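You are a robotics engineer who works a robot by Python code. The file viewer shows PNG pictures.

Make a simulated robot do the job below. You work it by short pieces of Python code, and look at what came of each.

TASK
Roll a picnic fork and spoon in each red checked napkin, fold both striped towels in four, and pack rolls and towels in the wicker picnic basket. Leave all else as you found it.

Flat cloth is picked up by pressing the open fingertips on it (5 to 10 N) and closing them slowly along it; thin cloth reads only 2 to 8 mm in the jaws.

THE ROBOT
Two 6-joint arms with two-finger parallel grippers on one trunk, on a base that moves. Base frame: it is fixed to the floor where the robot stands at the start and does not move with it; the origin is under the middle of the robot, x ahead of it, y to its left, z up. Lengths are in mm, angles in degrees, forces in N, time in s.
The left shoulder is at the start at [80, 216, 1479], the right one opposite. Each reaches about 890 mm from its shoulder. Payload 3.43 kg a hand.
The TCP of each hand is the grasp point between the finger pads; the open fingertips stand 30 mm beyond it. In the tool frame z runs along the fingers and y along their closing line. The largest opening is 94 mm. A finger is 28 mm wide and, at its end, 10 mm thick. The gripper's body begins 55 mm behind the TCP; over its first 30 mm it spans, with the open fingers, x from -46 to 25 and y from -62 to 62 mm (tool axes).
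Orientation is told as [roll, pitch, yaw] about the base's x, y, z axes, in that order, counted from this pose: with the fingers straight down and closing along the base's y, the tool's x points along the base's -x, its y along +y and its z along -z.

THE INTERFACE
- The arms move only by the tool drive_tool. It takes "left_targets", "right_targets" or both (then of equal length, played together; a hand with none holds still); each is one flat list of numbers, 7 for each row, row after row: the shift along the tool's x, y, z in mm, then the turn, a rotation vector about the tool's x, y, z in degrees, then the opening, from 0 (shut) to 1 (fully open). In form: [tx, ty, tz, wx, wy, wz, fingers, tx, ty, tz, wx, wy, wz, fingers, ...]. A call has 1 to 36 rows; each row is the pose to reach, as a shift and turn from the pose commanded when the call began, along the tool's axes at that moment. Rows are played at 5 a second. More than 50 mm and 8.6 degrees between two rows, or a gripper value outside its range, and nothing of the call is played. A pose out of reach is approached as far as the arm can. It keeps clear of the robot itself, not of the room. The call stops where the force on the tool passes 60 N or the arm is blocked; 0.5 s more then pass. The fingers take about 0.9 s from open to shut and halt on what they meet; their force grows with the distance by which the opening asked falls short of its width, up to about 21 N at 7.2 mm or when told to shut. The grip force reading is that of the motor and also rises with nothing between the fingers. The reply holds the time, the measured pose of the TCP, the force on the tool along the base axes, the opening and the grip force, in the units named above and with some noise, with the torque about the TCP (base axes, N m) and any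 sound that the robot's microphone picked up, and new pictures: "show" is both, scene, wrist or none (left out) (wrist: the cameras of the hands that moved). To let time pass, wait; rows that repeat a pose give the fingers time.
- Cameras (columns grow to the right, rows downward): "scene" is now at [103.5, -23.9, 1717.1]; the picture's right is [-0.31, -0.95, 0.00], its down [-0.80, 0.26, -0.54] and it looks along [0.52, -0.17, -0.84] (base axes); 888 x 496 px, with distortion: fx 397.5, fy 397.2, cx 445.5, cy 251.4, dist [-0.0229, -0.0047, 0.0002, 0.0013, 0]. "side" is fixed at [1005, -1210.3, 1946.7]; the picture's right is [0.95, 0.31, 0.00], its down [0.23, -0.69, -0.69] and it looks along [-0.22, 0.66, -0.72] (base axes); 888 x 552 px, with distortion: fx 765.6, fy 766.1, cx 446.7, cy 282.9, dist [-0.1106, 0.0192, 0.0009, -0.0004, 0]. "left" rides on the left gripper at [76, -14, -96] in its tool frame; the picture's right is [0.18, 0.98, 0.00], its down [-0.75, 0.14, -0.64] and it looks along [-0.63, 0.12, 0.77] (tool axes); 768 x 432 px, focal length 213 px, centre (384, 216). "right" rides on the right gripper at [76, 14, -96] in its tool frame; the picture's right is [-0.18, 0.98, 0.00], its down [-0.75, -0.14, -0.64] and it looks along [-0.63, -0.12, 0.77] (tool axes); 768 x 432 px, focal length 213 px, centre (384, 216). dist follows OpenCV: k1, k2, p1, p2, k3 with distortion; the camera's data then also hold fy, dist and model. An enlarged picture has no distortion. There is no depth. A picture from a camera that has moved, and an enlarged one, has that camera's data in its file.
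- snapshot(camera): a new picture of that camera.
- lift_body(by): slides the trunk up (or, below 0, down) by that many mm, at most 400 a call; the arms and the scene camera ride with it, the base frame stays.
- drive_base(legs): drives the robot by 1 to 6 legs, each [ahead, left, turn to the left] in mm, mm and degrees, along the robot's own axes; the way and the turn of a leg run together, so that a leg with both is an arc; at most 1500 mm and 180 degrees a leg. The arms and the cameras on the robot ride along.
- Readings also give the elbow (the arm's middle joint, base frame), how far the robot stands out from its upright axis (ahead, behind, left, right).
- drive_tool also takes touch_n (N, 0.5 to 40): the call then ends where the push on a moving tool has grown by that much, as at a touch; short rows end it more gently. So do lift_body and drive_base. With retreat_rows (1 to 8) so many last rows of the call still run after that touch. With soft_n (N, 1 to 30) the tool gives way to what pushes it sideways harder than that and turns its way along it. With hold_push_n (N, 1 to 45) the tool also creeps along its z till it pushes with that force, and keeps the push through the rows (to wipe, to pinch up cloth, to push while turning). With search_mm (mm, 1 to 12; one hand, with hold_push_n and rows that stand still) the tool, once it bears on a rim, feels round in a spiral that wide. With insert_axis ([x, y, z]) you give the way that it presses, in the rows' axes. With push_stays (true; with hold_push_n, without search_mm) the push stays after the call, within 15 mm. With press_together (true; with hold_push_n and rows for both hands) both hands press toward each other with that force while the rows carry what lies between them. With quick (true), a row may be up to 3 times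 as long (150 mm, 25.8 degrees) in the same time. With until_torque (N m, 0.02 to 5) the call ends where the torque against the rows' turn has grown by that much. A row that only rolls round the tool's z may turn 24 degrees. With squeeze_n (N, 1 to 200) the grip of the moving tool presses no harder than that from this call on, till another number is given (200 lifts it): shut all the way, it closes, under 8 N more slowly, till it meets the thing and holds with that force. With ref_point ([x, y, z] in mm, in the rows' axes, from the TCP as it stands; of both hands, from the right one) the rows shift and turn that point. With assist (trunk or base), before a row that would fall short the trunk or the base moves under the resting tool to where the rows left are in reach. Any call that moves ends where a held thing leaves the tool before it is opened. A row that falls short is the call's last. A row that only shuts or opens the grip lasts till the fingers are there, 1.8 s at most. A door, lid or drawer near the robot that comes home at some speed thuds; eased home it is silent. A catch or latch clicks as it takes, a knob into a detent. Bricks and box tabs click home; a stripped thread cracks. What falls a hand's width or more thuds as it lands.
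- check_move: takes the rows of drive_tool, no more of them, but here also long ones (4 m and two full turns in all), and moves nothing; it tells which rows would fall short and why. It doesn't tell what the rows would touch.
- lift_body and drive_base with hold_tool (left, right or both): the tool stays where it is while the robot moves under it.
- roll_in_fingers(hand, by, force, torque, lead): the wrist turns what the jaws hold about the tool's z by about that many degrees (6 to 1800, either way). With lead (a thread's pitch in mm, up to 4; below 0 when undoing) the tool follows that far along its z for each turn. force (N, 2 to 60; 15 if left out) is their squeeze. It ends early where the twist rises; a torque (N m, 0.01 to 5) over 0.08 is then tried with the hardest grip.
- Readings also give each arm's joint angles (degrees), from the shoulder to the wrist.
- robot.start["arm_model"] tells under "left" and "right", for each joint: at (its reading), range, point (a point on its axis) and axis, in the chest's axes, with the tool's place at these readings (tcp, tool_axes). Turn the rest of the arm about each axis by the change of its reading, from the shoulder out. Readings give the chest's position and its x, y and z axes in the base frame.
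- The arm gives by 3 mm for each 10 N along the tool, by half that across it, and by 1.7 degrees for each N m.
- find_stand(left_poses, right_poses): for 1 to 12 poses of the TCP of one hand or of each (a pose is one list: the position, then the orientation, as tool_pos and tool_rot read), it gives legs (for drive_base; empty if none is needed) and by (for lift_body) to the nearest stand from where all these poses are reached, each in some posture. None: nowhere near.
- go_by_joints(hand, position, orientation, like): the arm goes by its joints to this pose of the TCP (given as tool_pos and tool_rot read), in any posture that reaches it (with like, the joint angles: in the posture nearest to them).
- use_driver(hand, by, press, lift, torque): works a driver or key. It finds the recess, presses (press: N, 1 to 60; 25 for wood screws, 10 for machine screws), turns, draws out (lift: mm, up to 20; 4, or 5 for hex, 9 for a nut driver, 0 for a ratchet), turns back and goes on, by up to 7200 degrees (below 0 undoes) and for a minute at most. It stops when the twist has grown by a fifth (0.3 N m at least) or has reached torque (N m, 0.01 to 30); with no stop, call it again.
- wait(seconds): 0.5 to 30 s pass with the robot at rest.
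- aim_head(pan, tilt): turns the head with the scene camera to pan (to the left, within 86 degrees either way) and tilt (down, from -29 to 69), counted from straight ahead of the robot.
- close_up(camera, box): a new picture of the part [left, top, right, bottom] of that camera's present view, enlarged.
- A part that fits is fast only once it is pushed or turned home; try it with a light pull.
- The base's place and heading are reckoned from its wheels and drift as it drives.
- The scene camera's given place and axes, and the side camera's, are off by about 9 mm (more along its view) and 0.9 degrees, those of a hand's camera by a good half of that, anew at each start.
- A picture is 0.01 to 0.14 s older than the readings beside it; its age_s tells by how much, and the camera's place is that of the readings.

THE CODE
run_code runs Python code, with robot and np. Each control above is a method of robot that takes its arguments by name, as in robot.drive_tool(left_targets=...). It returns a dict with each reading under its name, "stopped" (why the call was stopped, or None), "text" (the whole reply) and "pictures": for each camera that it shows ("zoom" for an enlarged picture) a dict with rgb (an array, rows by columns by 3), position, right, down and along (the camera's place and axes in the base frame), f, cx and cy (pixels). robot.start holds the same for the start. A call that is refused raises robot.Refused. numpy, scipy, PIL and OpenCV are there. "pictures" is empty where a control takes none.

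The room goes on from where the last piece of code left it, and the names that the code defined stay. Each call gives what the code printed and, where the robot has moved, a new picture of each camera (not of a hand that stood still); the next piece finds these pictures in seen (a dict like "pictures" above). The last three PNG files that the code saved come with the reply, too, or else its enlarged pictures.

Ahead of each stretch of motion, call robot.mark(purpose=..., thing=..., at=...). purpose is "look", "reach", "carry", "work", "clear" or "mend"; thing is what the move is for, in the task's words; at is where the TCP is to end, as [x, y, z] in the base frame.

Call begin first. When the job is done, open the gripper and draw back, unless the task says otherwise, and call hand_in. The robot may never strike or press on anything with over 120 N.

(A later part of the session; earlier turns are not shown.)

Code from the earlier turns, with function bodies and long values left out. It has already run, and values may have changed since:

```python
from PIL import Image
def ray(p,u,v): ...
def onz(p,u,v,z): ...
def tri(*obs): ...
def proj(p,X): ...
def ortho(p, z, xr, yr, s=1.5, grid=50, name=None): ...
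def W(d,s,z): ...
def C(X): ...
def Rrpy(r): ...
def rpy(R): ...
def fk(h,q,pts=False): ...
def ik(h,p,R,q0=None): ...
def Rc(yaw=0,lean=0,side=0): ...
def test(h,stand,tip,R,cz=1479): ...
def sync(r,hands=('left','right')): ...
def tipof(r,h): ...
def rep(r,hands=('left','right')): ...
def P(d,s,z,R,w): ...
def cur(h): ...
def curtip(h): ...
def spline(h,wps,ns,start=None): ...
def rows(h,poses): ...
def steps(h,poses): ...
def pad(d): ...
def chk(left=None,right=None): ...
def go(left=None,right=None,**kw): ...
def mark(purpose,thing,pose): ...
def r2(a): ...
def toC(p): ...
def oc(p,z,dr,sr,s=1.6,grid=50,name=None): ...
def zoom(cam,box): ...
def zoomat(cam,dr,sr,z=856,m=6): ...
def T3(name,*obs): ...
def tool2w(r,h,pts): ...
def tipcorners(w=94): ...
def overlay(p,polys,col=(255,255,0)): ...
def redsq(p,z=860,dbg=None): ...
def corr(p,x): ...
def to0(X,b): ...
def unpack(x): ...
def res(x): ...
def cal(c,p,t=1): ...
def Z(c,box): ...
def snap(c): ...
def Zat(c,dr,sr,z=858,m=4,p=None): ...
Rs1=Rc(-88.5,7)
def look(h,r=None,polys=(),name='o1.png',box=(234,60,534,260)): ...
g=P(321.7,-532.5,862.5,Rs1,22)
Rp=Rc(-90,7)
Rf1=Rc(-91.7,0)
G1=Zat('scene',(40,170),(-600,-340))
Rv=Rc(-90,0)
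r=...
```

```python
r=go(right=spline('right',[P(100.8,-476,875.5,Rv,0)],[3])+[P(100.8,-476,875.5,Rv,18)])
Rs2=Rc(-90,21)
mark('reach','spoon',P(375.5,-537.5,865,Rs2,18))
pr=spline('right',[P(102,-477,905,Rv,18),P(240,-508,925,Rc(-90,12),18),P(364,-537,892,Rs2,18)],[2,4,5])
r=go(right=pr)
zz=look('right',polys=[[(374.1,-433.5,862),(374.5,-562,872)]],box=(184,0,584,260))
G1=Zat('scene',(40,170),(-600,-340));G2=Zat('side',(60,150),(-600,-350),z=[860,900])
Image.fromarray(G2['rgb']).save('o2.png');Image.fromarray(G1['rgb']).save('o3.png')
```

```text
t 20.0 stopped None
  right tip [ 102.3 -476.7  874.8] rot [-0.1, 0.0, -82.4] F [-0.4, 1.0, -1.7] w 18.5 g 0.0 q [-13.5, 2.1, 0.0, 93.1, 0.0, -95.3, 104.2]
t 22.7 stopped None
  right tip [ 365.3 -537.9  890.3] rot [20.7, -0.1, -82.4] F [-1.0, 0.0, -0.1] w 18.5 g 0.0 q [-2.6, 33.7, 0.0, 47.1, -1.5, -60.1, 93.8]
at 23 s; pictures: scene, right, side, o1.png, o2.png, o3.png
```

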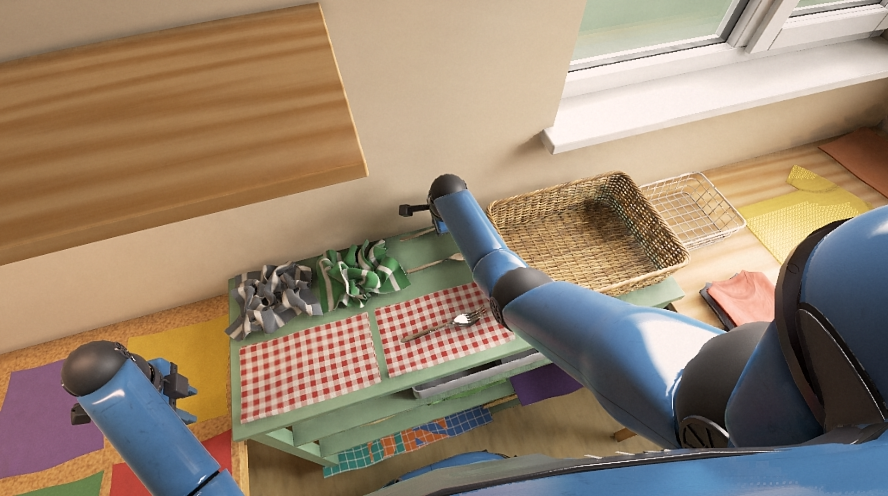

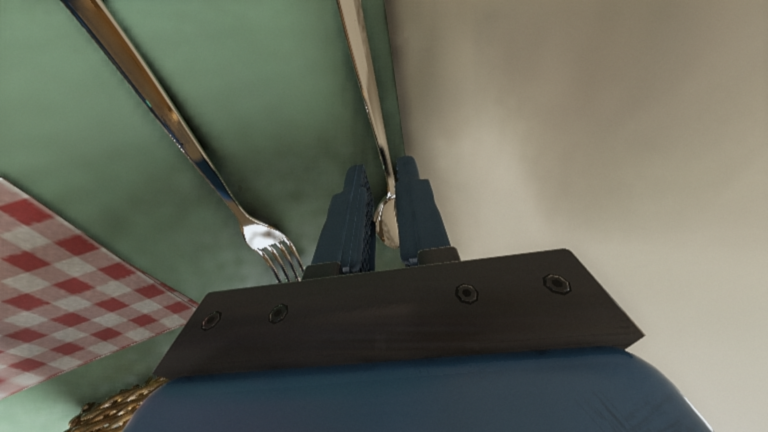

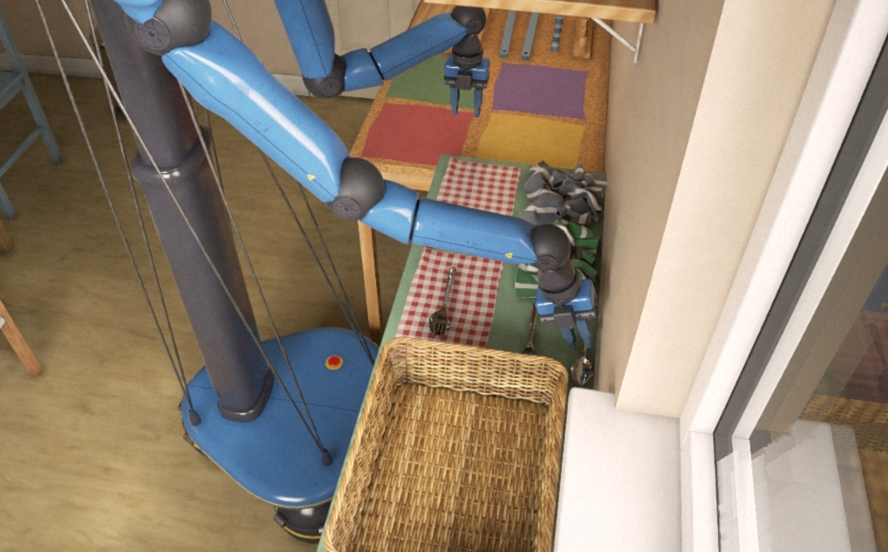

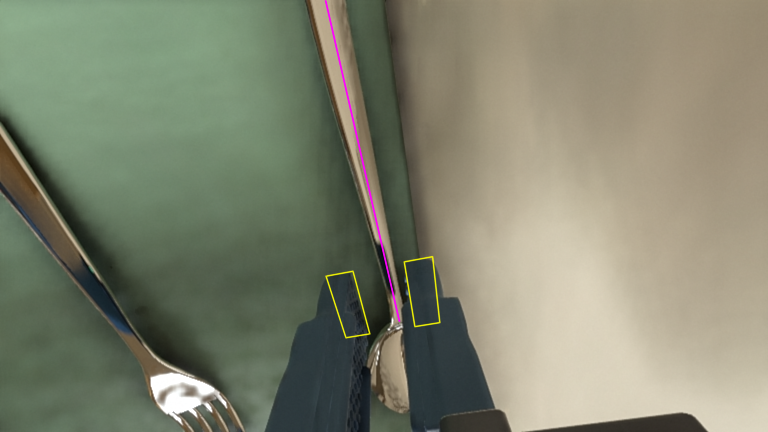

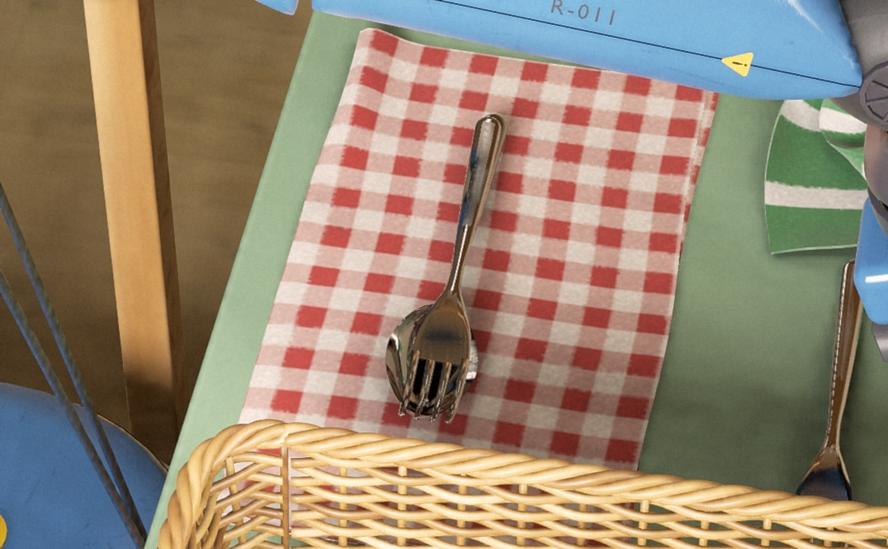

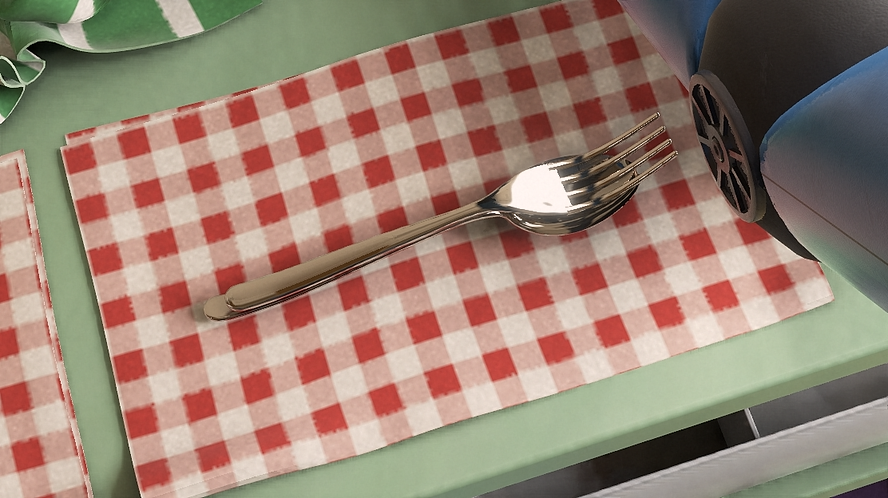

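```python
r=go(right=spline('right',[P(374.8,-537,865.3,Rs2,18)],[3])+[P(374.5,-537,864.5,Rs2,0)])
mark('carry','spoon',P(103,-160,868,Rs2,0))
if 2<r['right_width']<10 and not r['stopped']:
    pr=spline('right',[P(362,-536,897,Rs2,0),P(215,-420,955,Rs2,0),P(118,-215,935,Rs2,0),P(102.5,-160,888,Rs2,0)],[2,5,6,4])
    chk(right=pr)
    r=go(right=pr)
    zz=look('right',polys=[[(102,-56,886),(102,-186,893)]],box=(184,0,584,260))
    G2=Zat('side',(60,150),(-290,-40),z=[860,900]);Image.fromarray(G2['rgb']).save('o2.png')
```

```text
t 24.3 stopped None
  right tip [ 377.  -537.9  865.6] rot [20.9, -0.2, -82.3] F [-1.9, -1.2, 5.2] w 6.0 g 21.4 q [-2.5, 40.8, 0.0, 29.1, -1.7, -49.1, 94.0]
{'right': (17, (np.float64(47.6), np.float64(0.0)))} every row is in reach
t 28.0 stopped None
  right tip [ 104.2 -160.6  887.4] rot [20.8, -0.2, -82.4] F [0.3, -0.6, 1.1] w 5.9 g 21.5 q [-55.2, 23.1, 0.0, 64.1, -17.8, -75.9, 148.5]
at 28 s; pictures: scene, right, side, o1.png, o2.png
```

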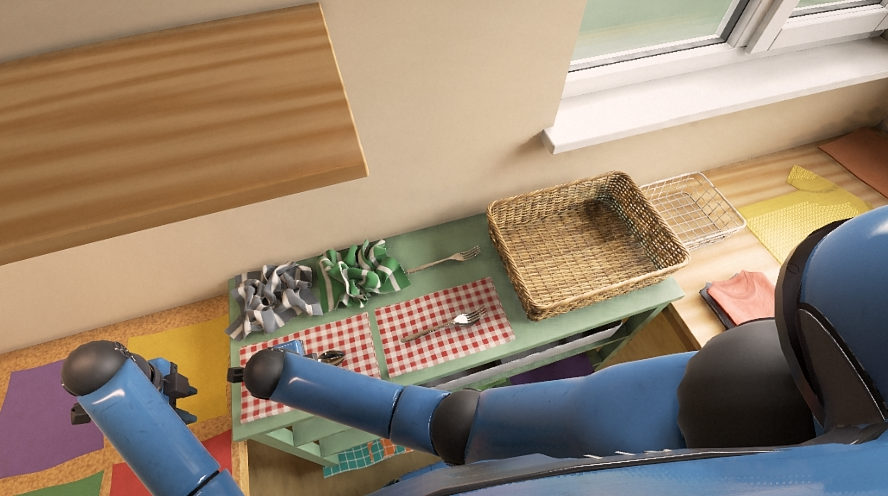

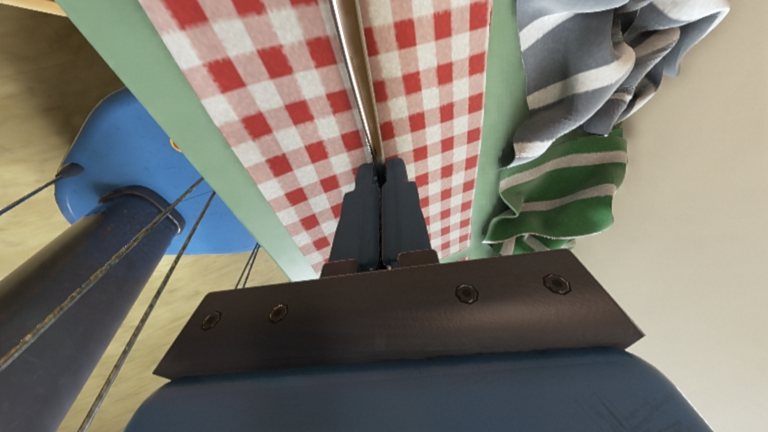

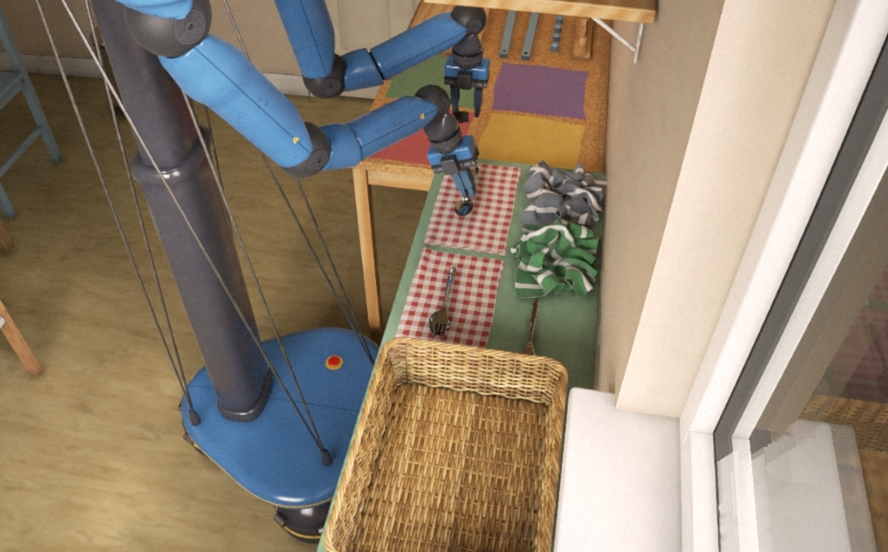

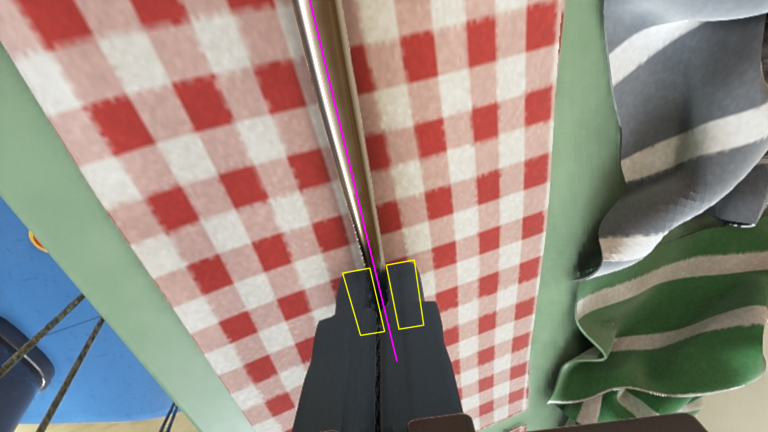

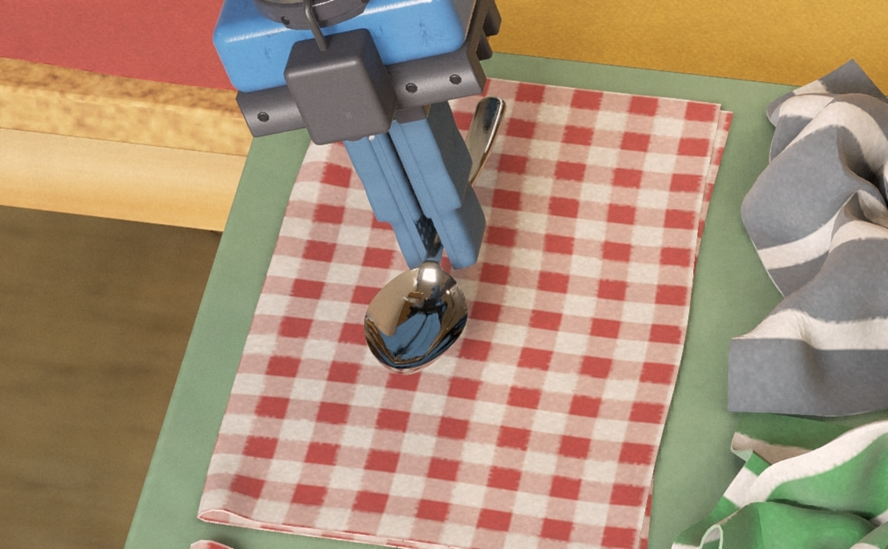

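```python
Rp=Rc(-90,8)
r=go(right=spline('right',[P(101.5,-160,867.5,Rp,0)],[3])+[P(101.5,-160,867.5,Rp,20)])
Rf2=Rc(-89.5,0)
mark('reach','fork',P(272.5,-521.5,864.5,Rf2,20))
pr=spline('right',[P(101,-161,898,Rp,20),P(150,-330,945,Rc(-90,5),20),P(255,-495,925,Rc(-89.5,1),20),P(272,-521.5,888,Rf2,20),P(272.3,-521.5,864.8,Rf2,20)],[2,5,5,3,3])
chk(right=pr);r=go(right=pr)
zz=look('right',polys=[[(273.2,-424.7,862),(272.8,-536.5,872)]],box=(184,0,584,260))
G1=Zat('scene',(20,200),(-320,0))
oc(G1,868,(20,200),(-320,0),3,25,name='o2.png');
```

```text
t 29.2 stopped None
  right tip [ 102.6 -160.   866.9] rot [8.1, -0.1, -82.3] F [-0.3, -0.7, -0.7] w 19.9 g 0.0 q [-50.8, 29.8, 0.0, 51.7, -6.6, -76.7, 142.6]
{'right': (18, (np.float64(47.0), np.float64(0.8)))} every row is in reach
t 33.5 stopped None
  right tip [ 273.5 -522.2  863.8] rot [-0.3, 0.1, -81.6] F [-0.2, 0.5, -1.0] w 19.9 g 0.1 q [-4.2, 32.8, 0.0, 46.5, 0.1, -79.5, 94.1]
at 34 s; pictures: scene, right, side, o1.png, o2.png
```

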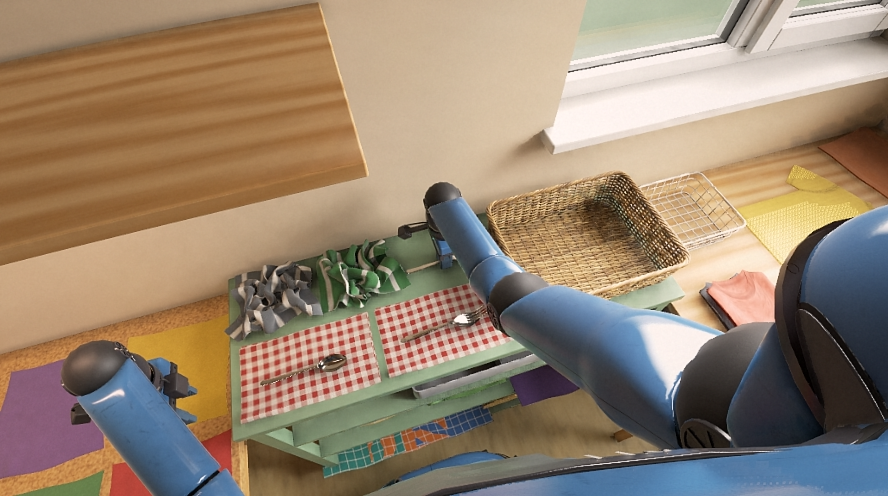

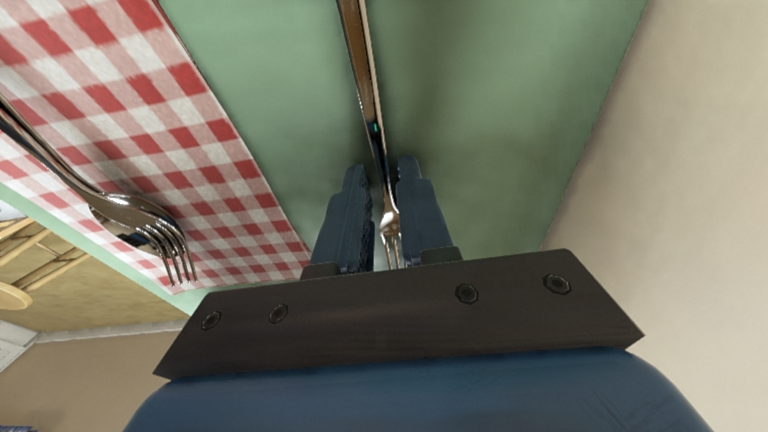

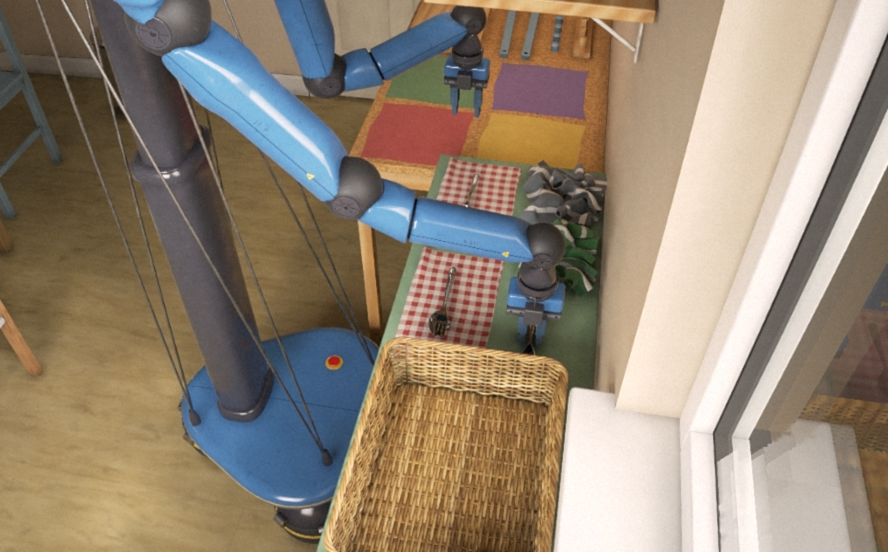

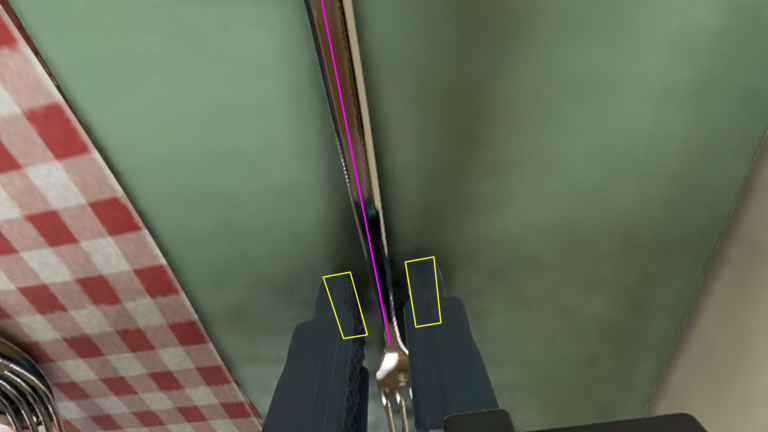

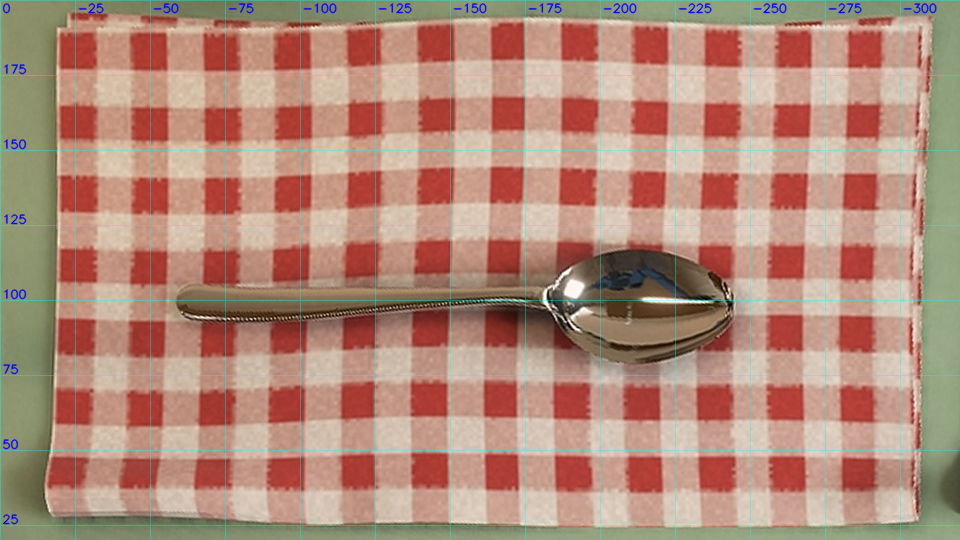

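```python
r=go(right=[P(272.3,-521.5,864.8,Rf2,0)])
Rv2=Rc(-91.4,0)
mark('carry','fork',P(98,-164.5,876,Rv2,0))
if 2<r['right_width']<10 and not r['stopped']:
    pr=spline('right',[P(267,-519,897,Rf2,0),P(165,-380,955,Rc(-90.5),0),P(108,-205,935,Rv2,0),P(97.7,-164.5,890,Rv2,0)],[2,5,5,4])
    chk(right=pr);r=go(right=pr)
    zz=look('right',polys=[[(101,-58,865),(99,-183,873)]],box=(234,0,534,240))
    G2=Zat('side',(60,150),(-290,-40),z=[860,900]);Image.fromarray(G2['rgb']).save('o2.png')
```

```text
t 34.7 stopped None
  right tip [ 273.4 -522.   863.4] rot [-0.3, 0.1, -81.6] F [-0.4, 0.4, -1.4] w 6.5 g 21.2 q [-4.2, 32.9, 0.0, 46.3, 0.1, -79.5, 94.1]
{'right': (16, (np.float64(45.2), np.float64(0.2)))} every row is in reach
t 38.4 stopped None
  right tip [  99.5 -164.8  889.1] rot [0.1, -0.1, -83.7] F [-0.7, -1.4, -0.5] w 6.4 g 21.1 q [-48.0, 32.0, 0.0, 52.6, -0.1, -84.6, 140.0]
at 38 s; pictures: scene, right, side, o1.png, o2.png
```

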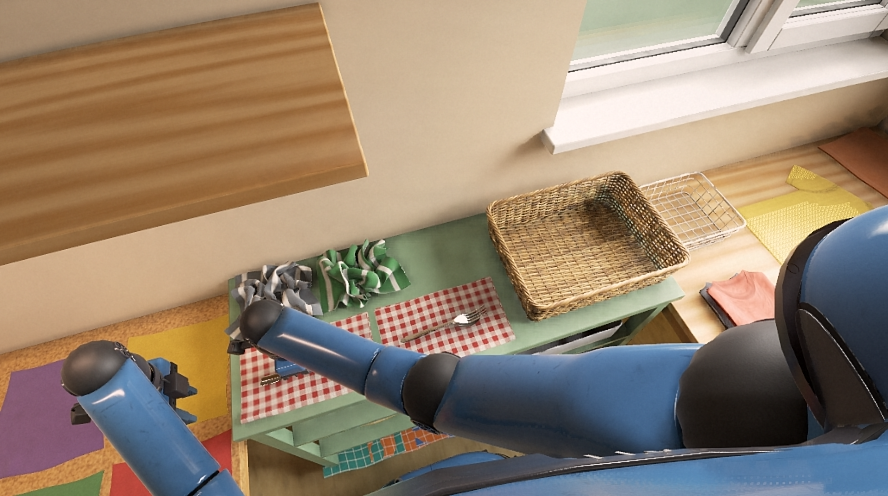

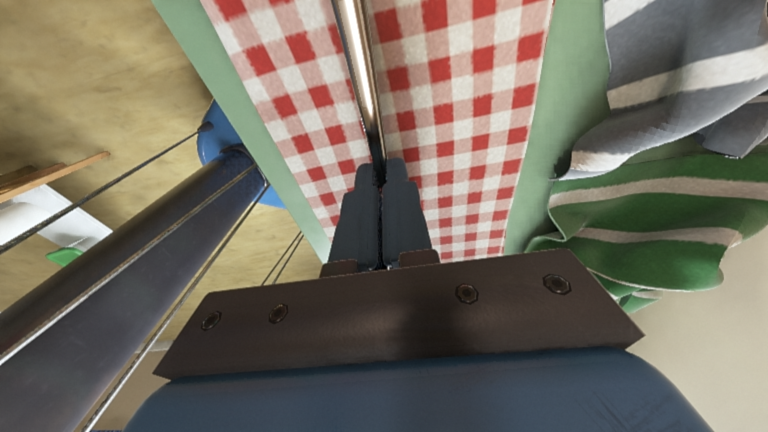

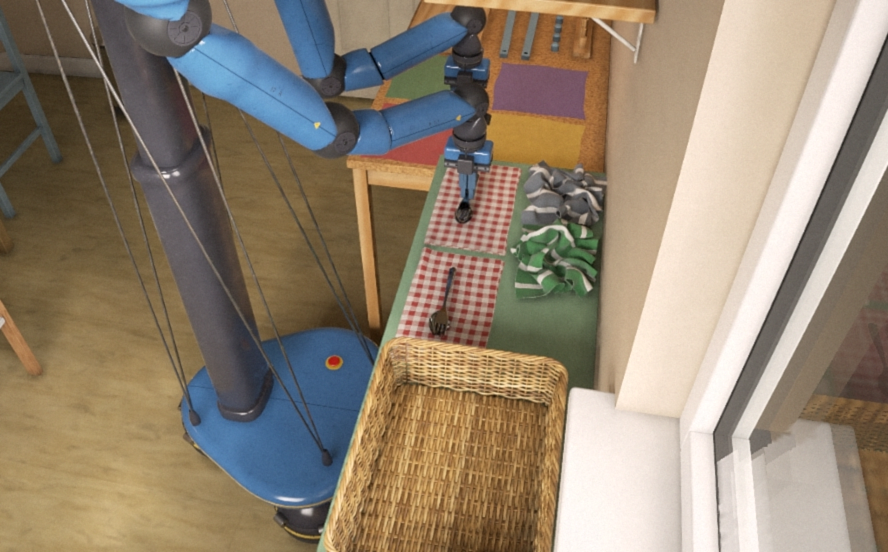

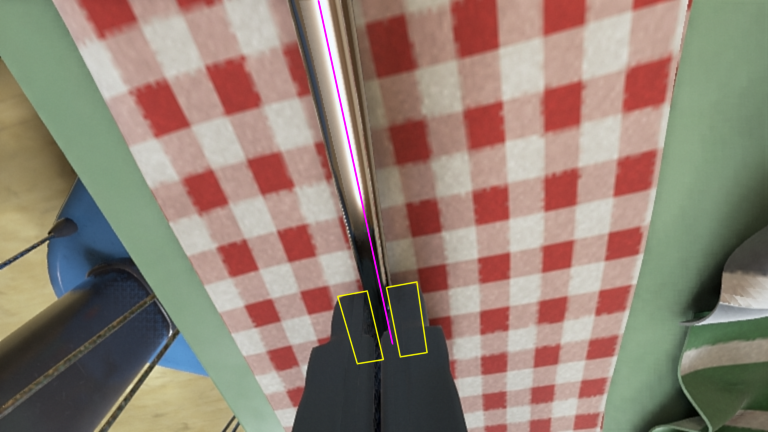

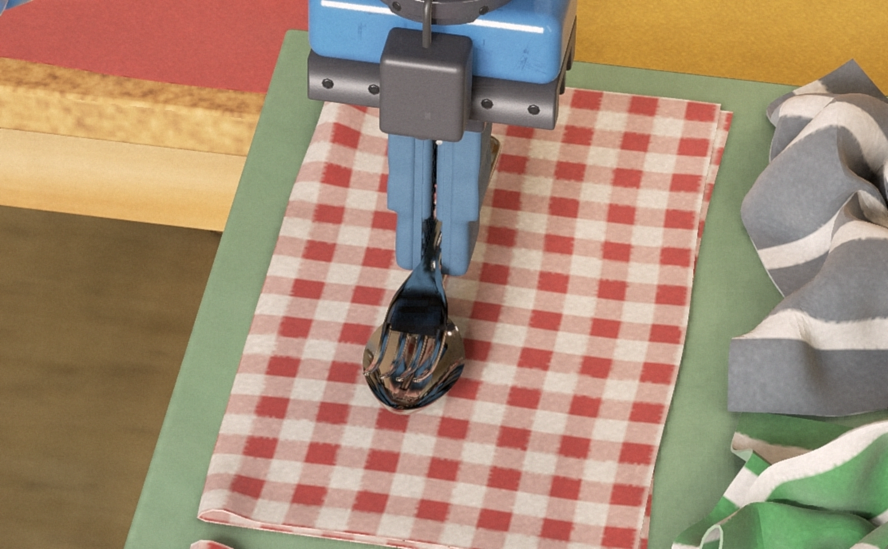

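```python
r=go(right=spline('right',[P(97.7,-164.5,875.5,Rv2,0)],[3])+[P(97.7,-164.5,875.5,Rv2,18)])
Rh=Rc(-90,4)
mark('reach','red checked napkin',P(38,-258,858,Rh,31))
pr=spline('right',[P(97,-165,903,Rv2,18),P(62,-220,910,Rc(-90,2),27),P(37,-258,878,Rh,31)],[2,3,4])
pl=spline('left',[P(52,15,945,Rc(-90,1),36),P(38.5,-62,878,Rh,31)],[3,6])
chk(pl,pr);r=go(pl,pr)
zl=look('left',polys=[[(30,-15,862),(28,-100,862),(28,-300,862),(28,-100,862)]],box=(234,40,534,260),name='o1.png')
zr=look('right',polys=[[(30,-15,862),(28,-100,862),(28,-300,862),(28,-100,862)]],box=(234,40,534,260),name='o2.png')
G2=Zat('side',(10,200),(-320,-10),z=[860,900]);Image.fromarray(G2['rgb']).save('o3.png')
```

```text
t 39.4 stopped None
  right tip [  99.2 -165.6  874.4] rot [0.1, -0.2, -83.7] F [-0.2, 0.2, 0.0] w 18.5 g 0.0 q [-48.0, 32.8, 0.0, 48.4, -0.2, -81.4, 140.0]
{'left': (9, (np.float64(21.3), np.float64(0.5))), 'right': (9, (np.float64(28.2), np.float64(0.8)))} every row is in reach
t 41.8 stopped None
  left tip [ 39.3 -62.5 877.6] rot [3.9, 0.2, -82.1] F [0.0, 0.4, -0.9] w 31.5 g 0.1 q [13.7, -10.2, 0.0, 106.3, 0.7, -92.2, -104.0]
  right tip [  38.7 -258.9  877.4] rot [4.0, 0.0, -82.2] F [-0.1, -0.1, -0.5] w 30.4 g 0.0 q [-47.3, 9.3, 0.0, 84.6, -2.9, -91.2, 137.7]
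at 42 s; pictures: scene, right, left, side, o1.png, o2.png, o3.png
```

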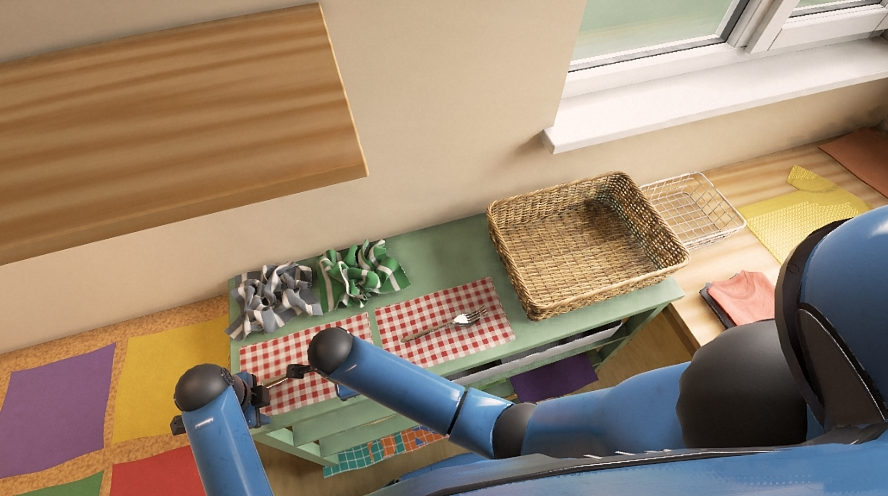

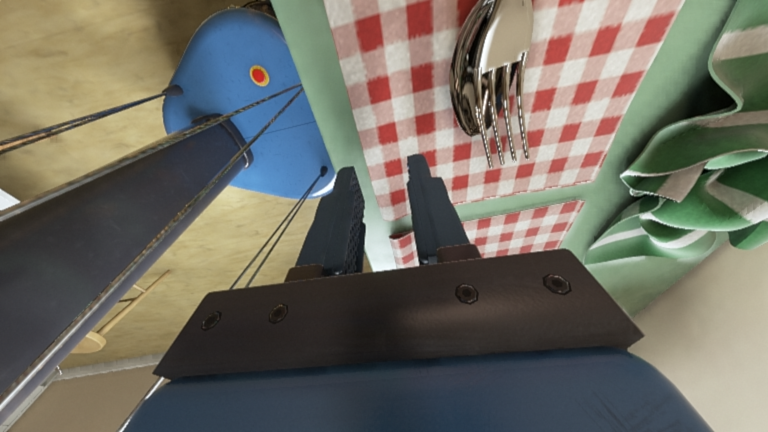

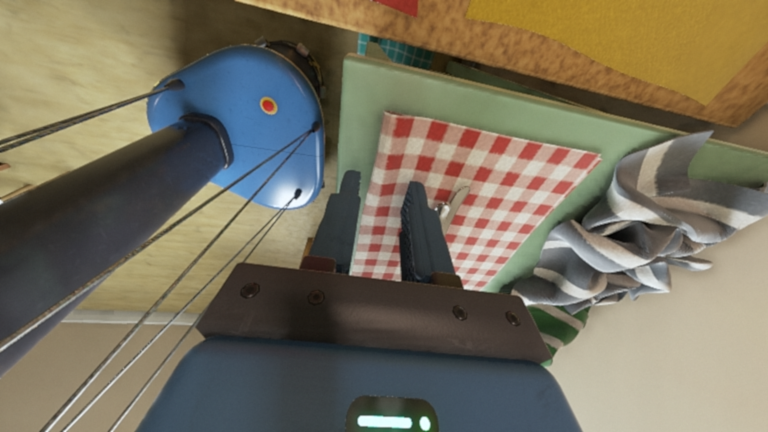

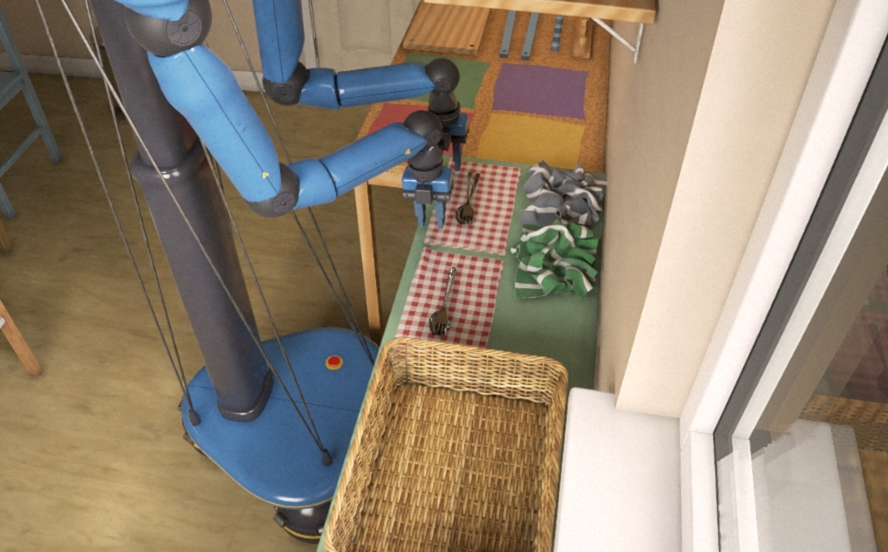

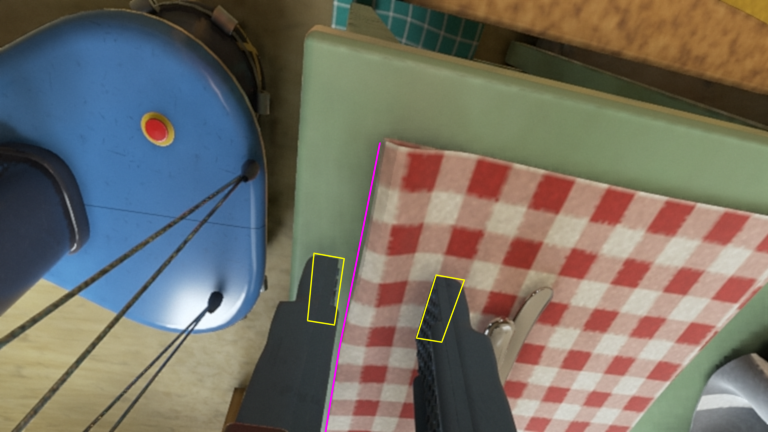

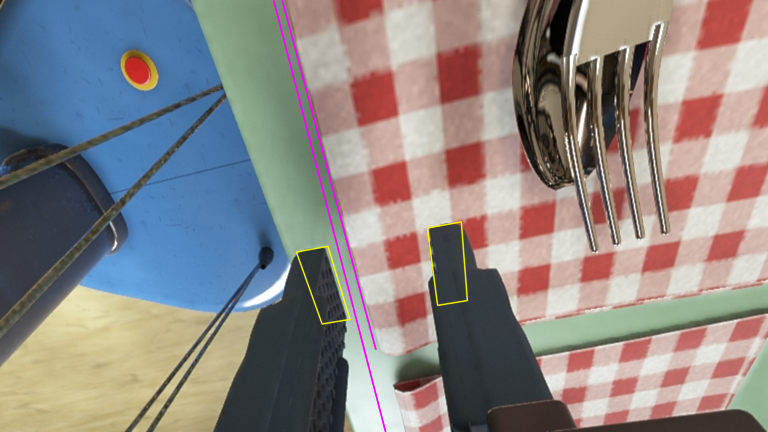

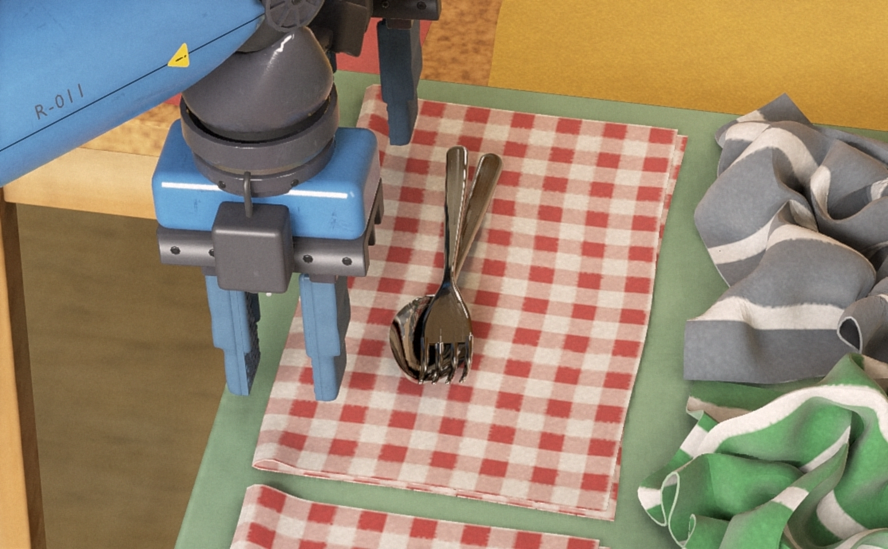

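```python
def pinchrows(d,s,z,R,w0,dirv,n0=3,step=5,keep=1.0):
    """close slowly; the hand shifts along dirv (cart frame) so that the finger on that side stays put"""
    ws=[w0]*n0+list(np.arange(w0-step,9,-step))+[0,0]
    out=[];prev=w0
    for w in ws:
        sh=keep*(w0-max(prev,6))/2
        out.append(P(d+dirv[0]*sh,s+dirv[1]*sh,z,R,w));prev=w
    return out
mark('reach','red checked napkin',P(51,-258,859,Rh,31))
r=go(spline('left',[P(39.5,-62,862,Rh,31)],[3]),spline('right',[P(38,-258,862,Rh,31)],[3]))
r=go(pinchrows(39.5,-62,862,Rh,31,(1,0)),pinchrows(38,-258,862,Rh,31,(1,0)),hold_push_n=6)
zl=look('left',box=(284,90,484,240),name='o1.png');zr=look('right',box=(284,90,484,240),name='o2.png')
G2=Zat('side',(10,120),(-320,-150),z=[860,900]);Image.fromarray(G2['rgb']).save('o3.png')
```

```text
t 42.9 stopped None
  left tip [ 40.5 -62.5 861.7] rot [3.9, 0.2, -82.1] F [-0.7, -1.4, -0.7] w 31.5 g 0.1 q [13.7, -9.9, 0.0, 103.0, 0.8, -89.3, -104.0]
  right tip [  38.8 -258.7  861.9] rot [3.9, 0.0, -82.3] F [-0.9, -0.5, 1.6] w 30.6 g 0.0 q [-47.3, 9.7, 0.0, 81.3, -2.9, -88.4, 137.8]
t 45.7 stopped None
  left tip [ 52.2 -62.6 861. ] rot [4.0, 0.3, -82.1] F [-1.7, -1.3, 6.1] w 2.9 g 5.7 q [13.0, -7.9, 0.0, 101.0, 0.6, -89.2, -103.4]
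  right tip [  51.5 -258.2  861.4] rot [4.1, 0.0, -82.2] F [-2.0, -0.6, 5.4] w 2.0 g 11.0 q [-46.0, 11.3, 0.0, 79.0, -2.9, -87.5, 136.6]
at 46 s; pictures: scene, right, left, side, o1.png, o2.png, o3.png
```

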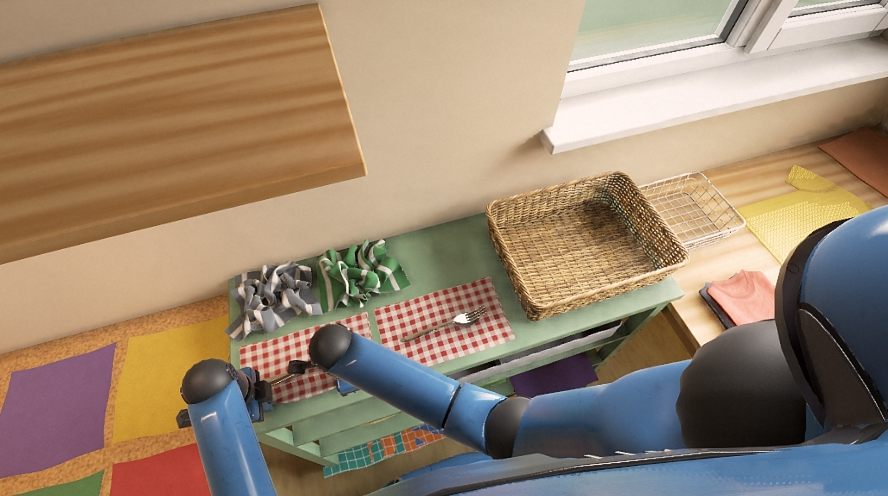

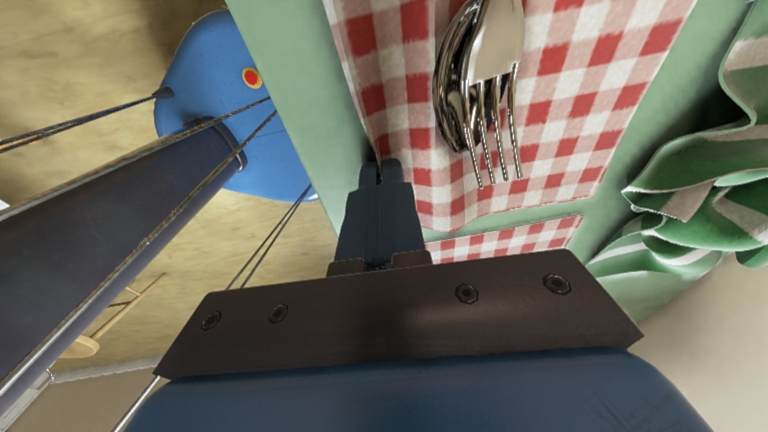

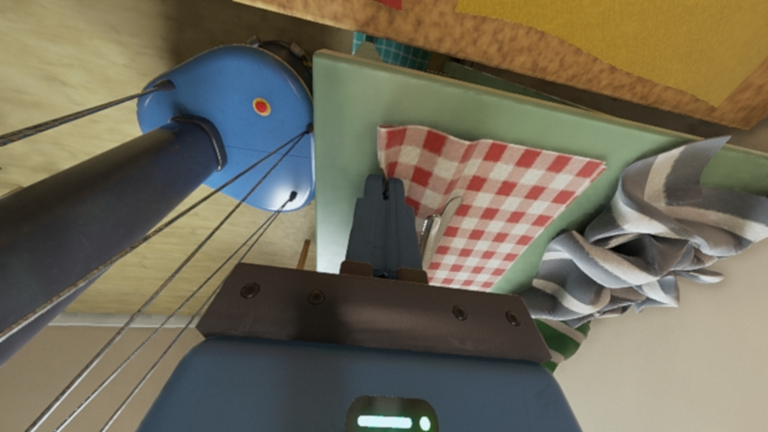

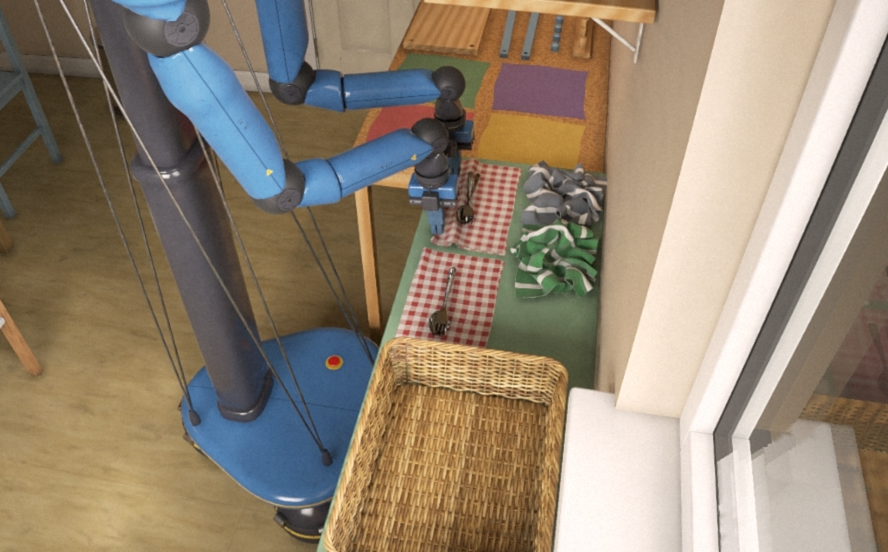

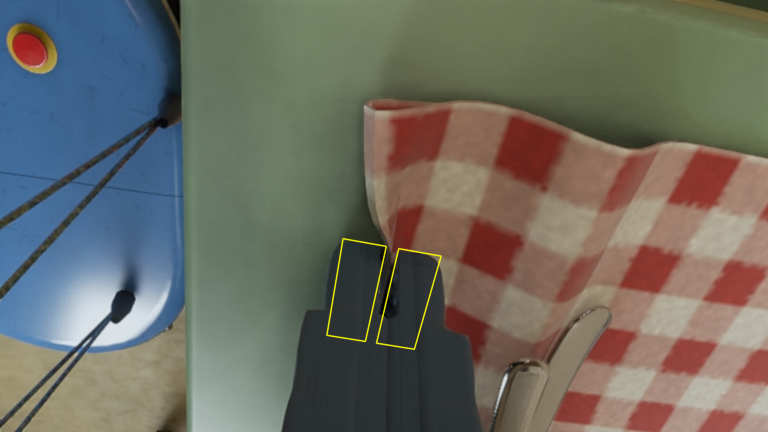

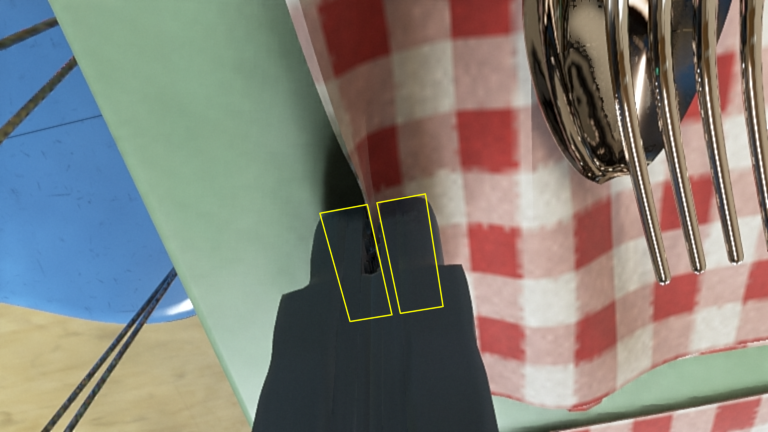

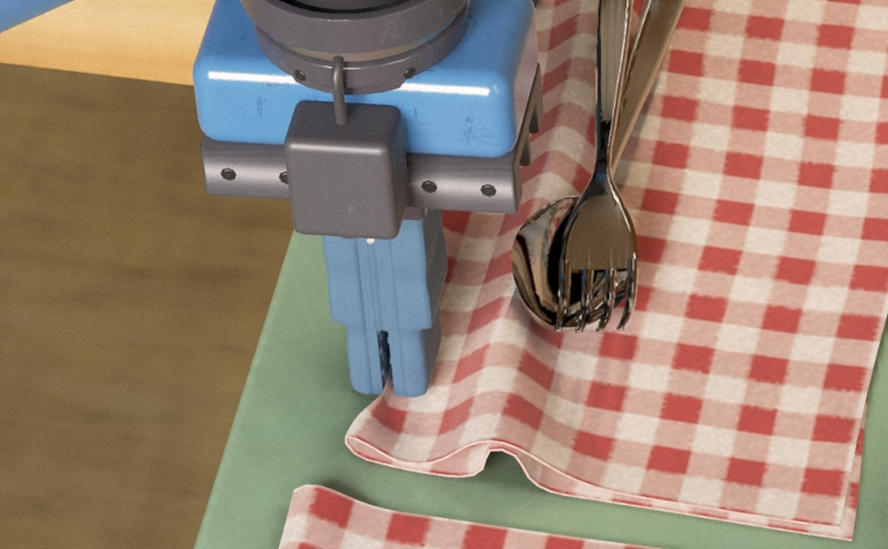

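```python
mark('work','red checked napkin',P(108,-258,897,Rc(-90,-30),0))
pl=spline('left',[P(53,-62,876,Rc(-90,0),0),P(72,-62,897,Rc(-90,-14),0)],[2,3])
pr=spline('right',[P(52,-258,876,Rc(-90,0),0),P(70,-258,901,Rc(-90,-14),0)],[2,3])
r=go(pl,pr)
def views3(dr=(10,200),sr=(-320,-10),box=(234,60,534,260)):
    zl=Z('left',box);zr=Z('right',box);Image.fromarray(np.hstack([zl['rgb'],zr['rgb']])).save('o1.png')
    g=Zat('side',dr,sr,z=[860,900]);Image.fromarray(g['rgb']).save('o2.png')
    k=Zat('scene',dr,sr,z=[860,900]);Image.fromarray(k['rgb']).save('o3.png');return zl,zr,g,k
vv=views3()
```

```text
t 47.3 stopped None
  left tip [ 72.7 -61.8 895.3] rot [-14.1, -0.4, -82.1] F [0.4, -0.1, -2.6] w 2.1 g 4.2 q [10.3, 6.5, 0.0, 90.2, -2.4, -110.6, -101.4]
  right tip [  70.4 -258.2  898.3] rot [-14.0, 0.1, -82.2] F [0.9, 0.5, -2.5] w 2.0 g 11.2 q [-38.2, 22.7, 0.0, 68.0, 9.0, -101.6, 129.6]
at 47 s; pictures: scene, right, left, side, o1.png, o2.png, o3.png
```

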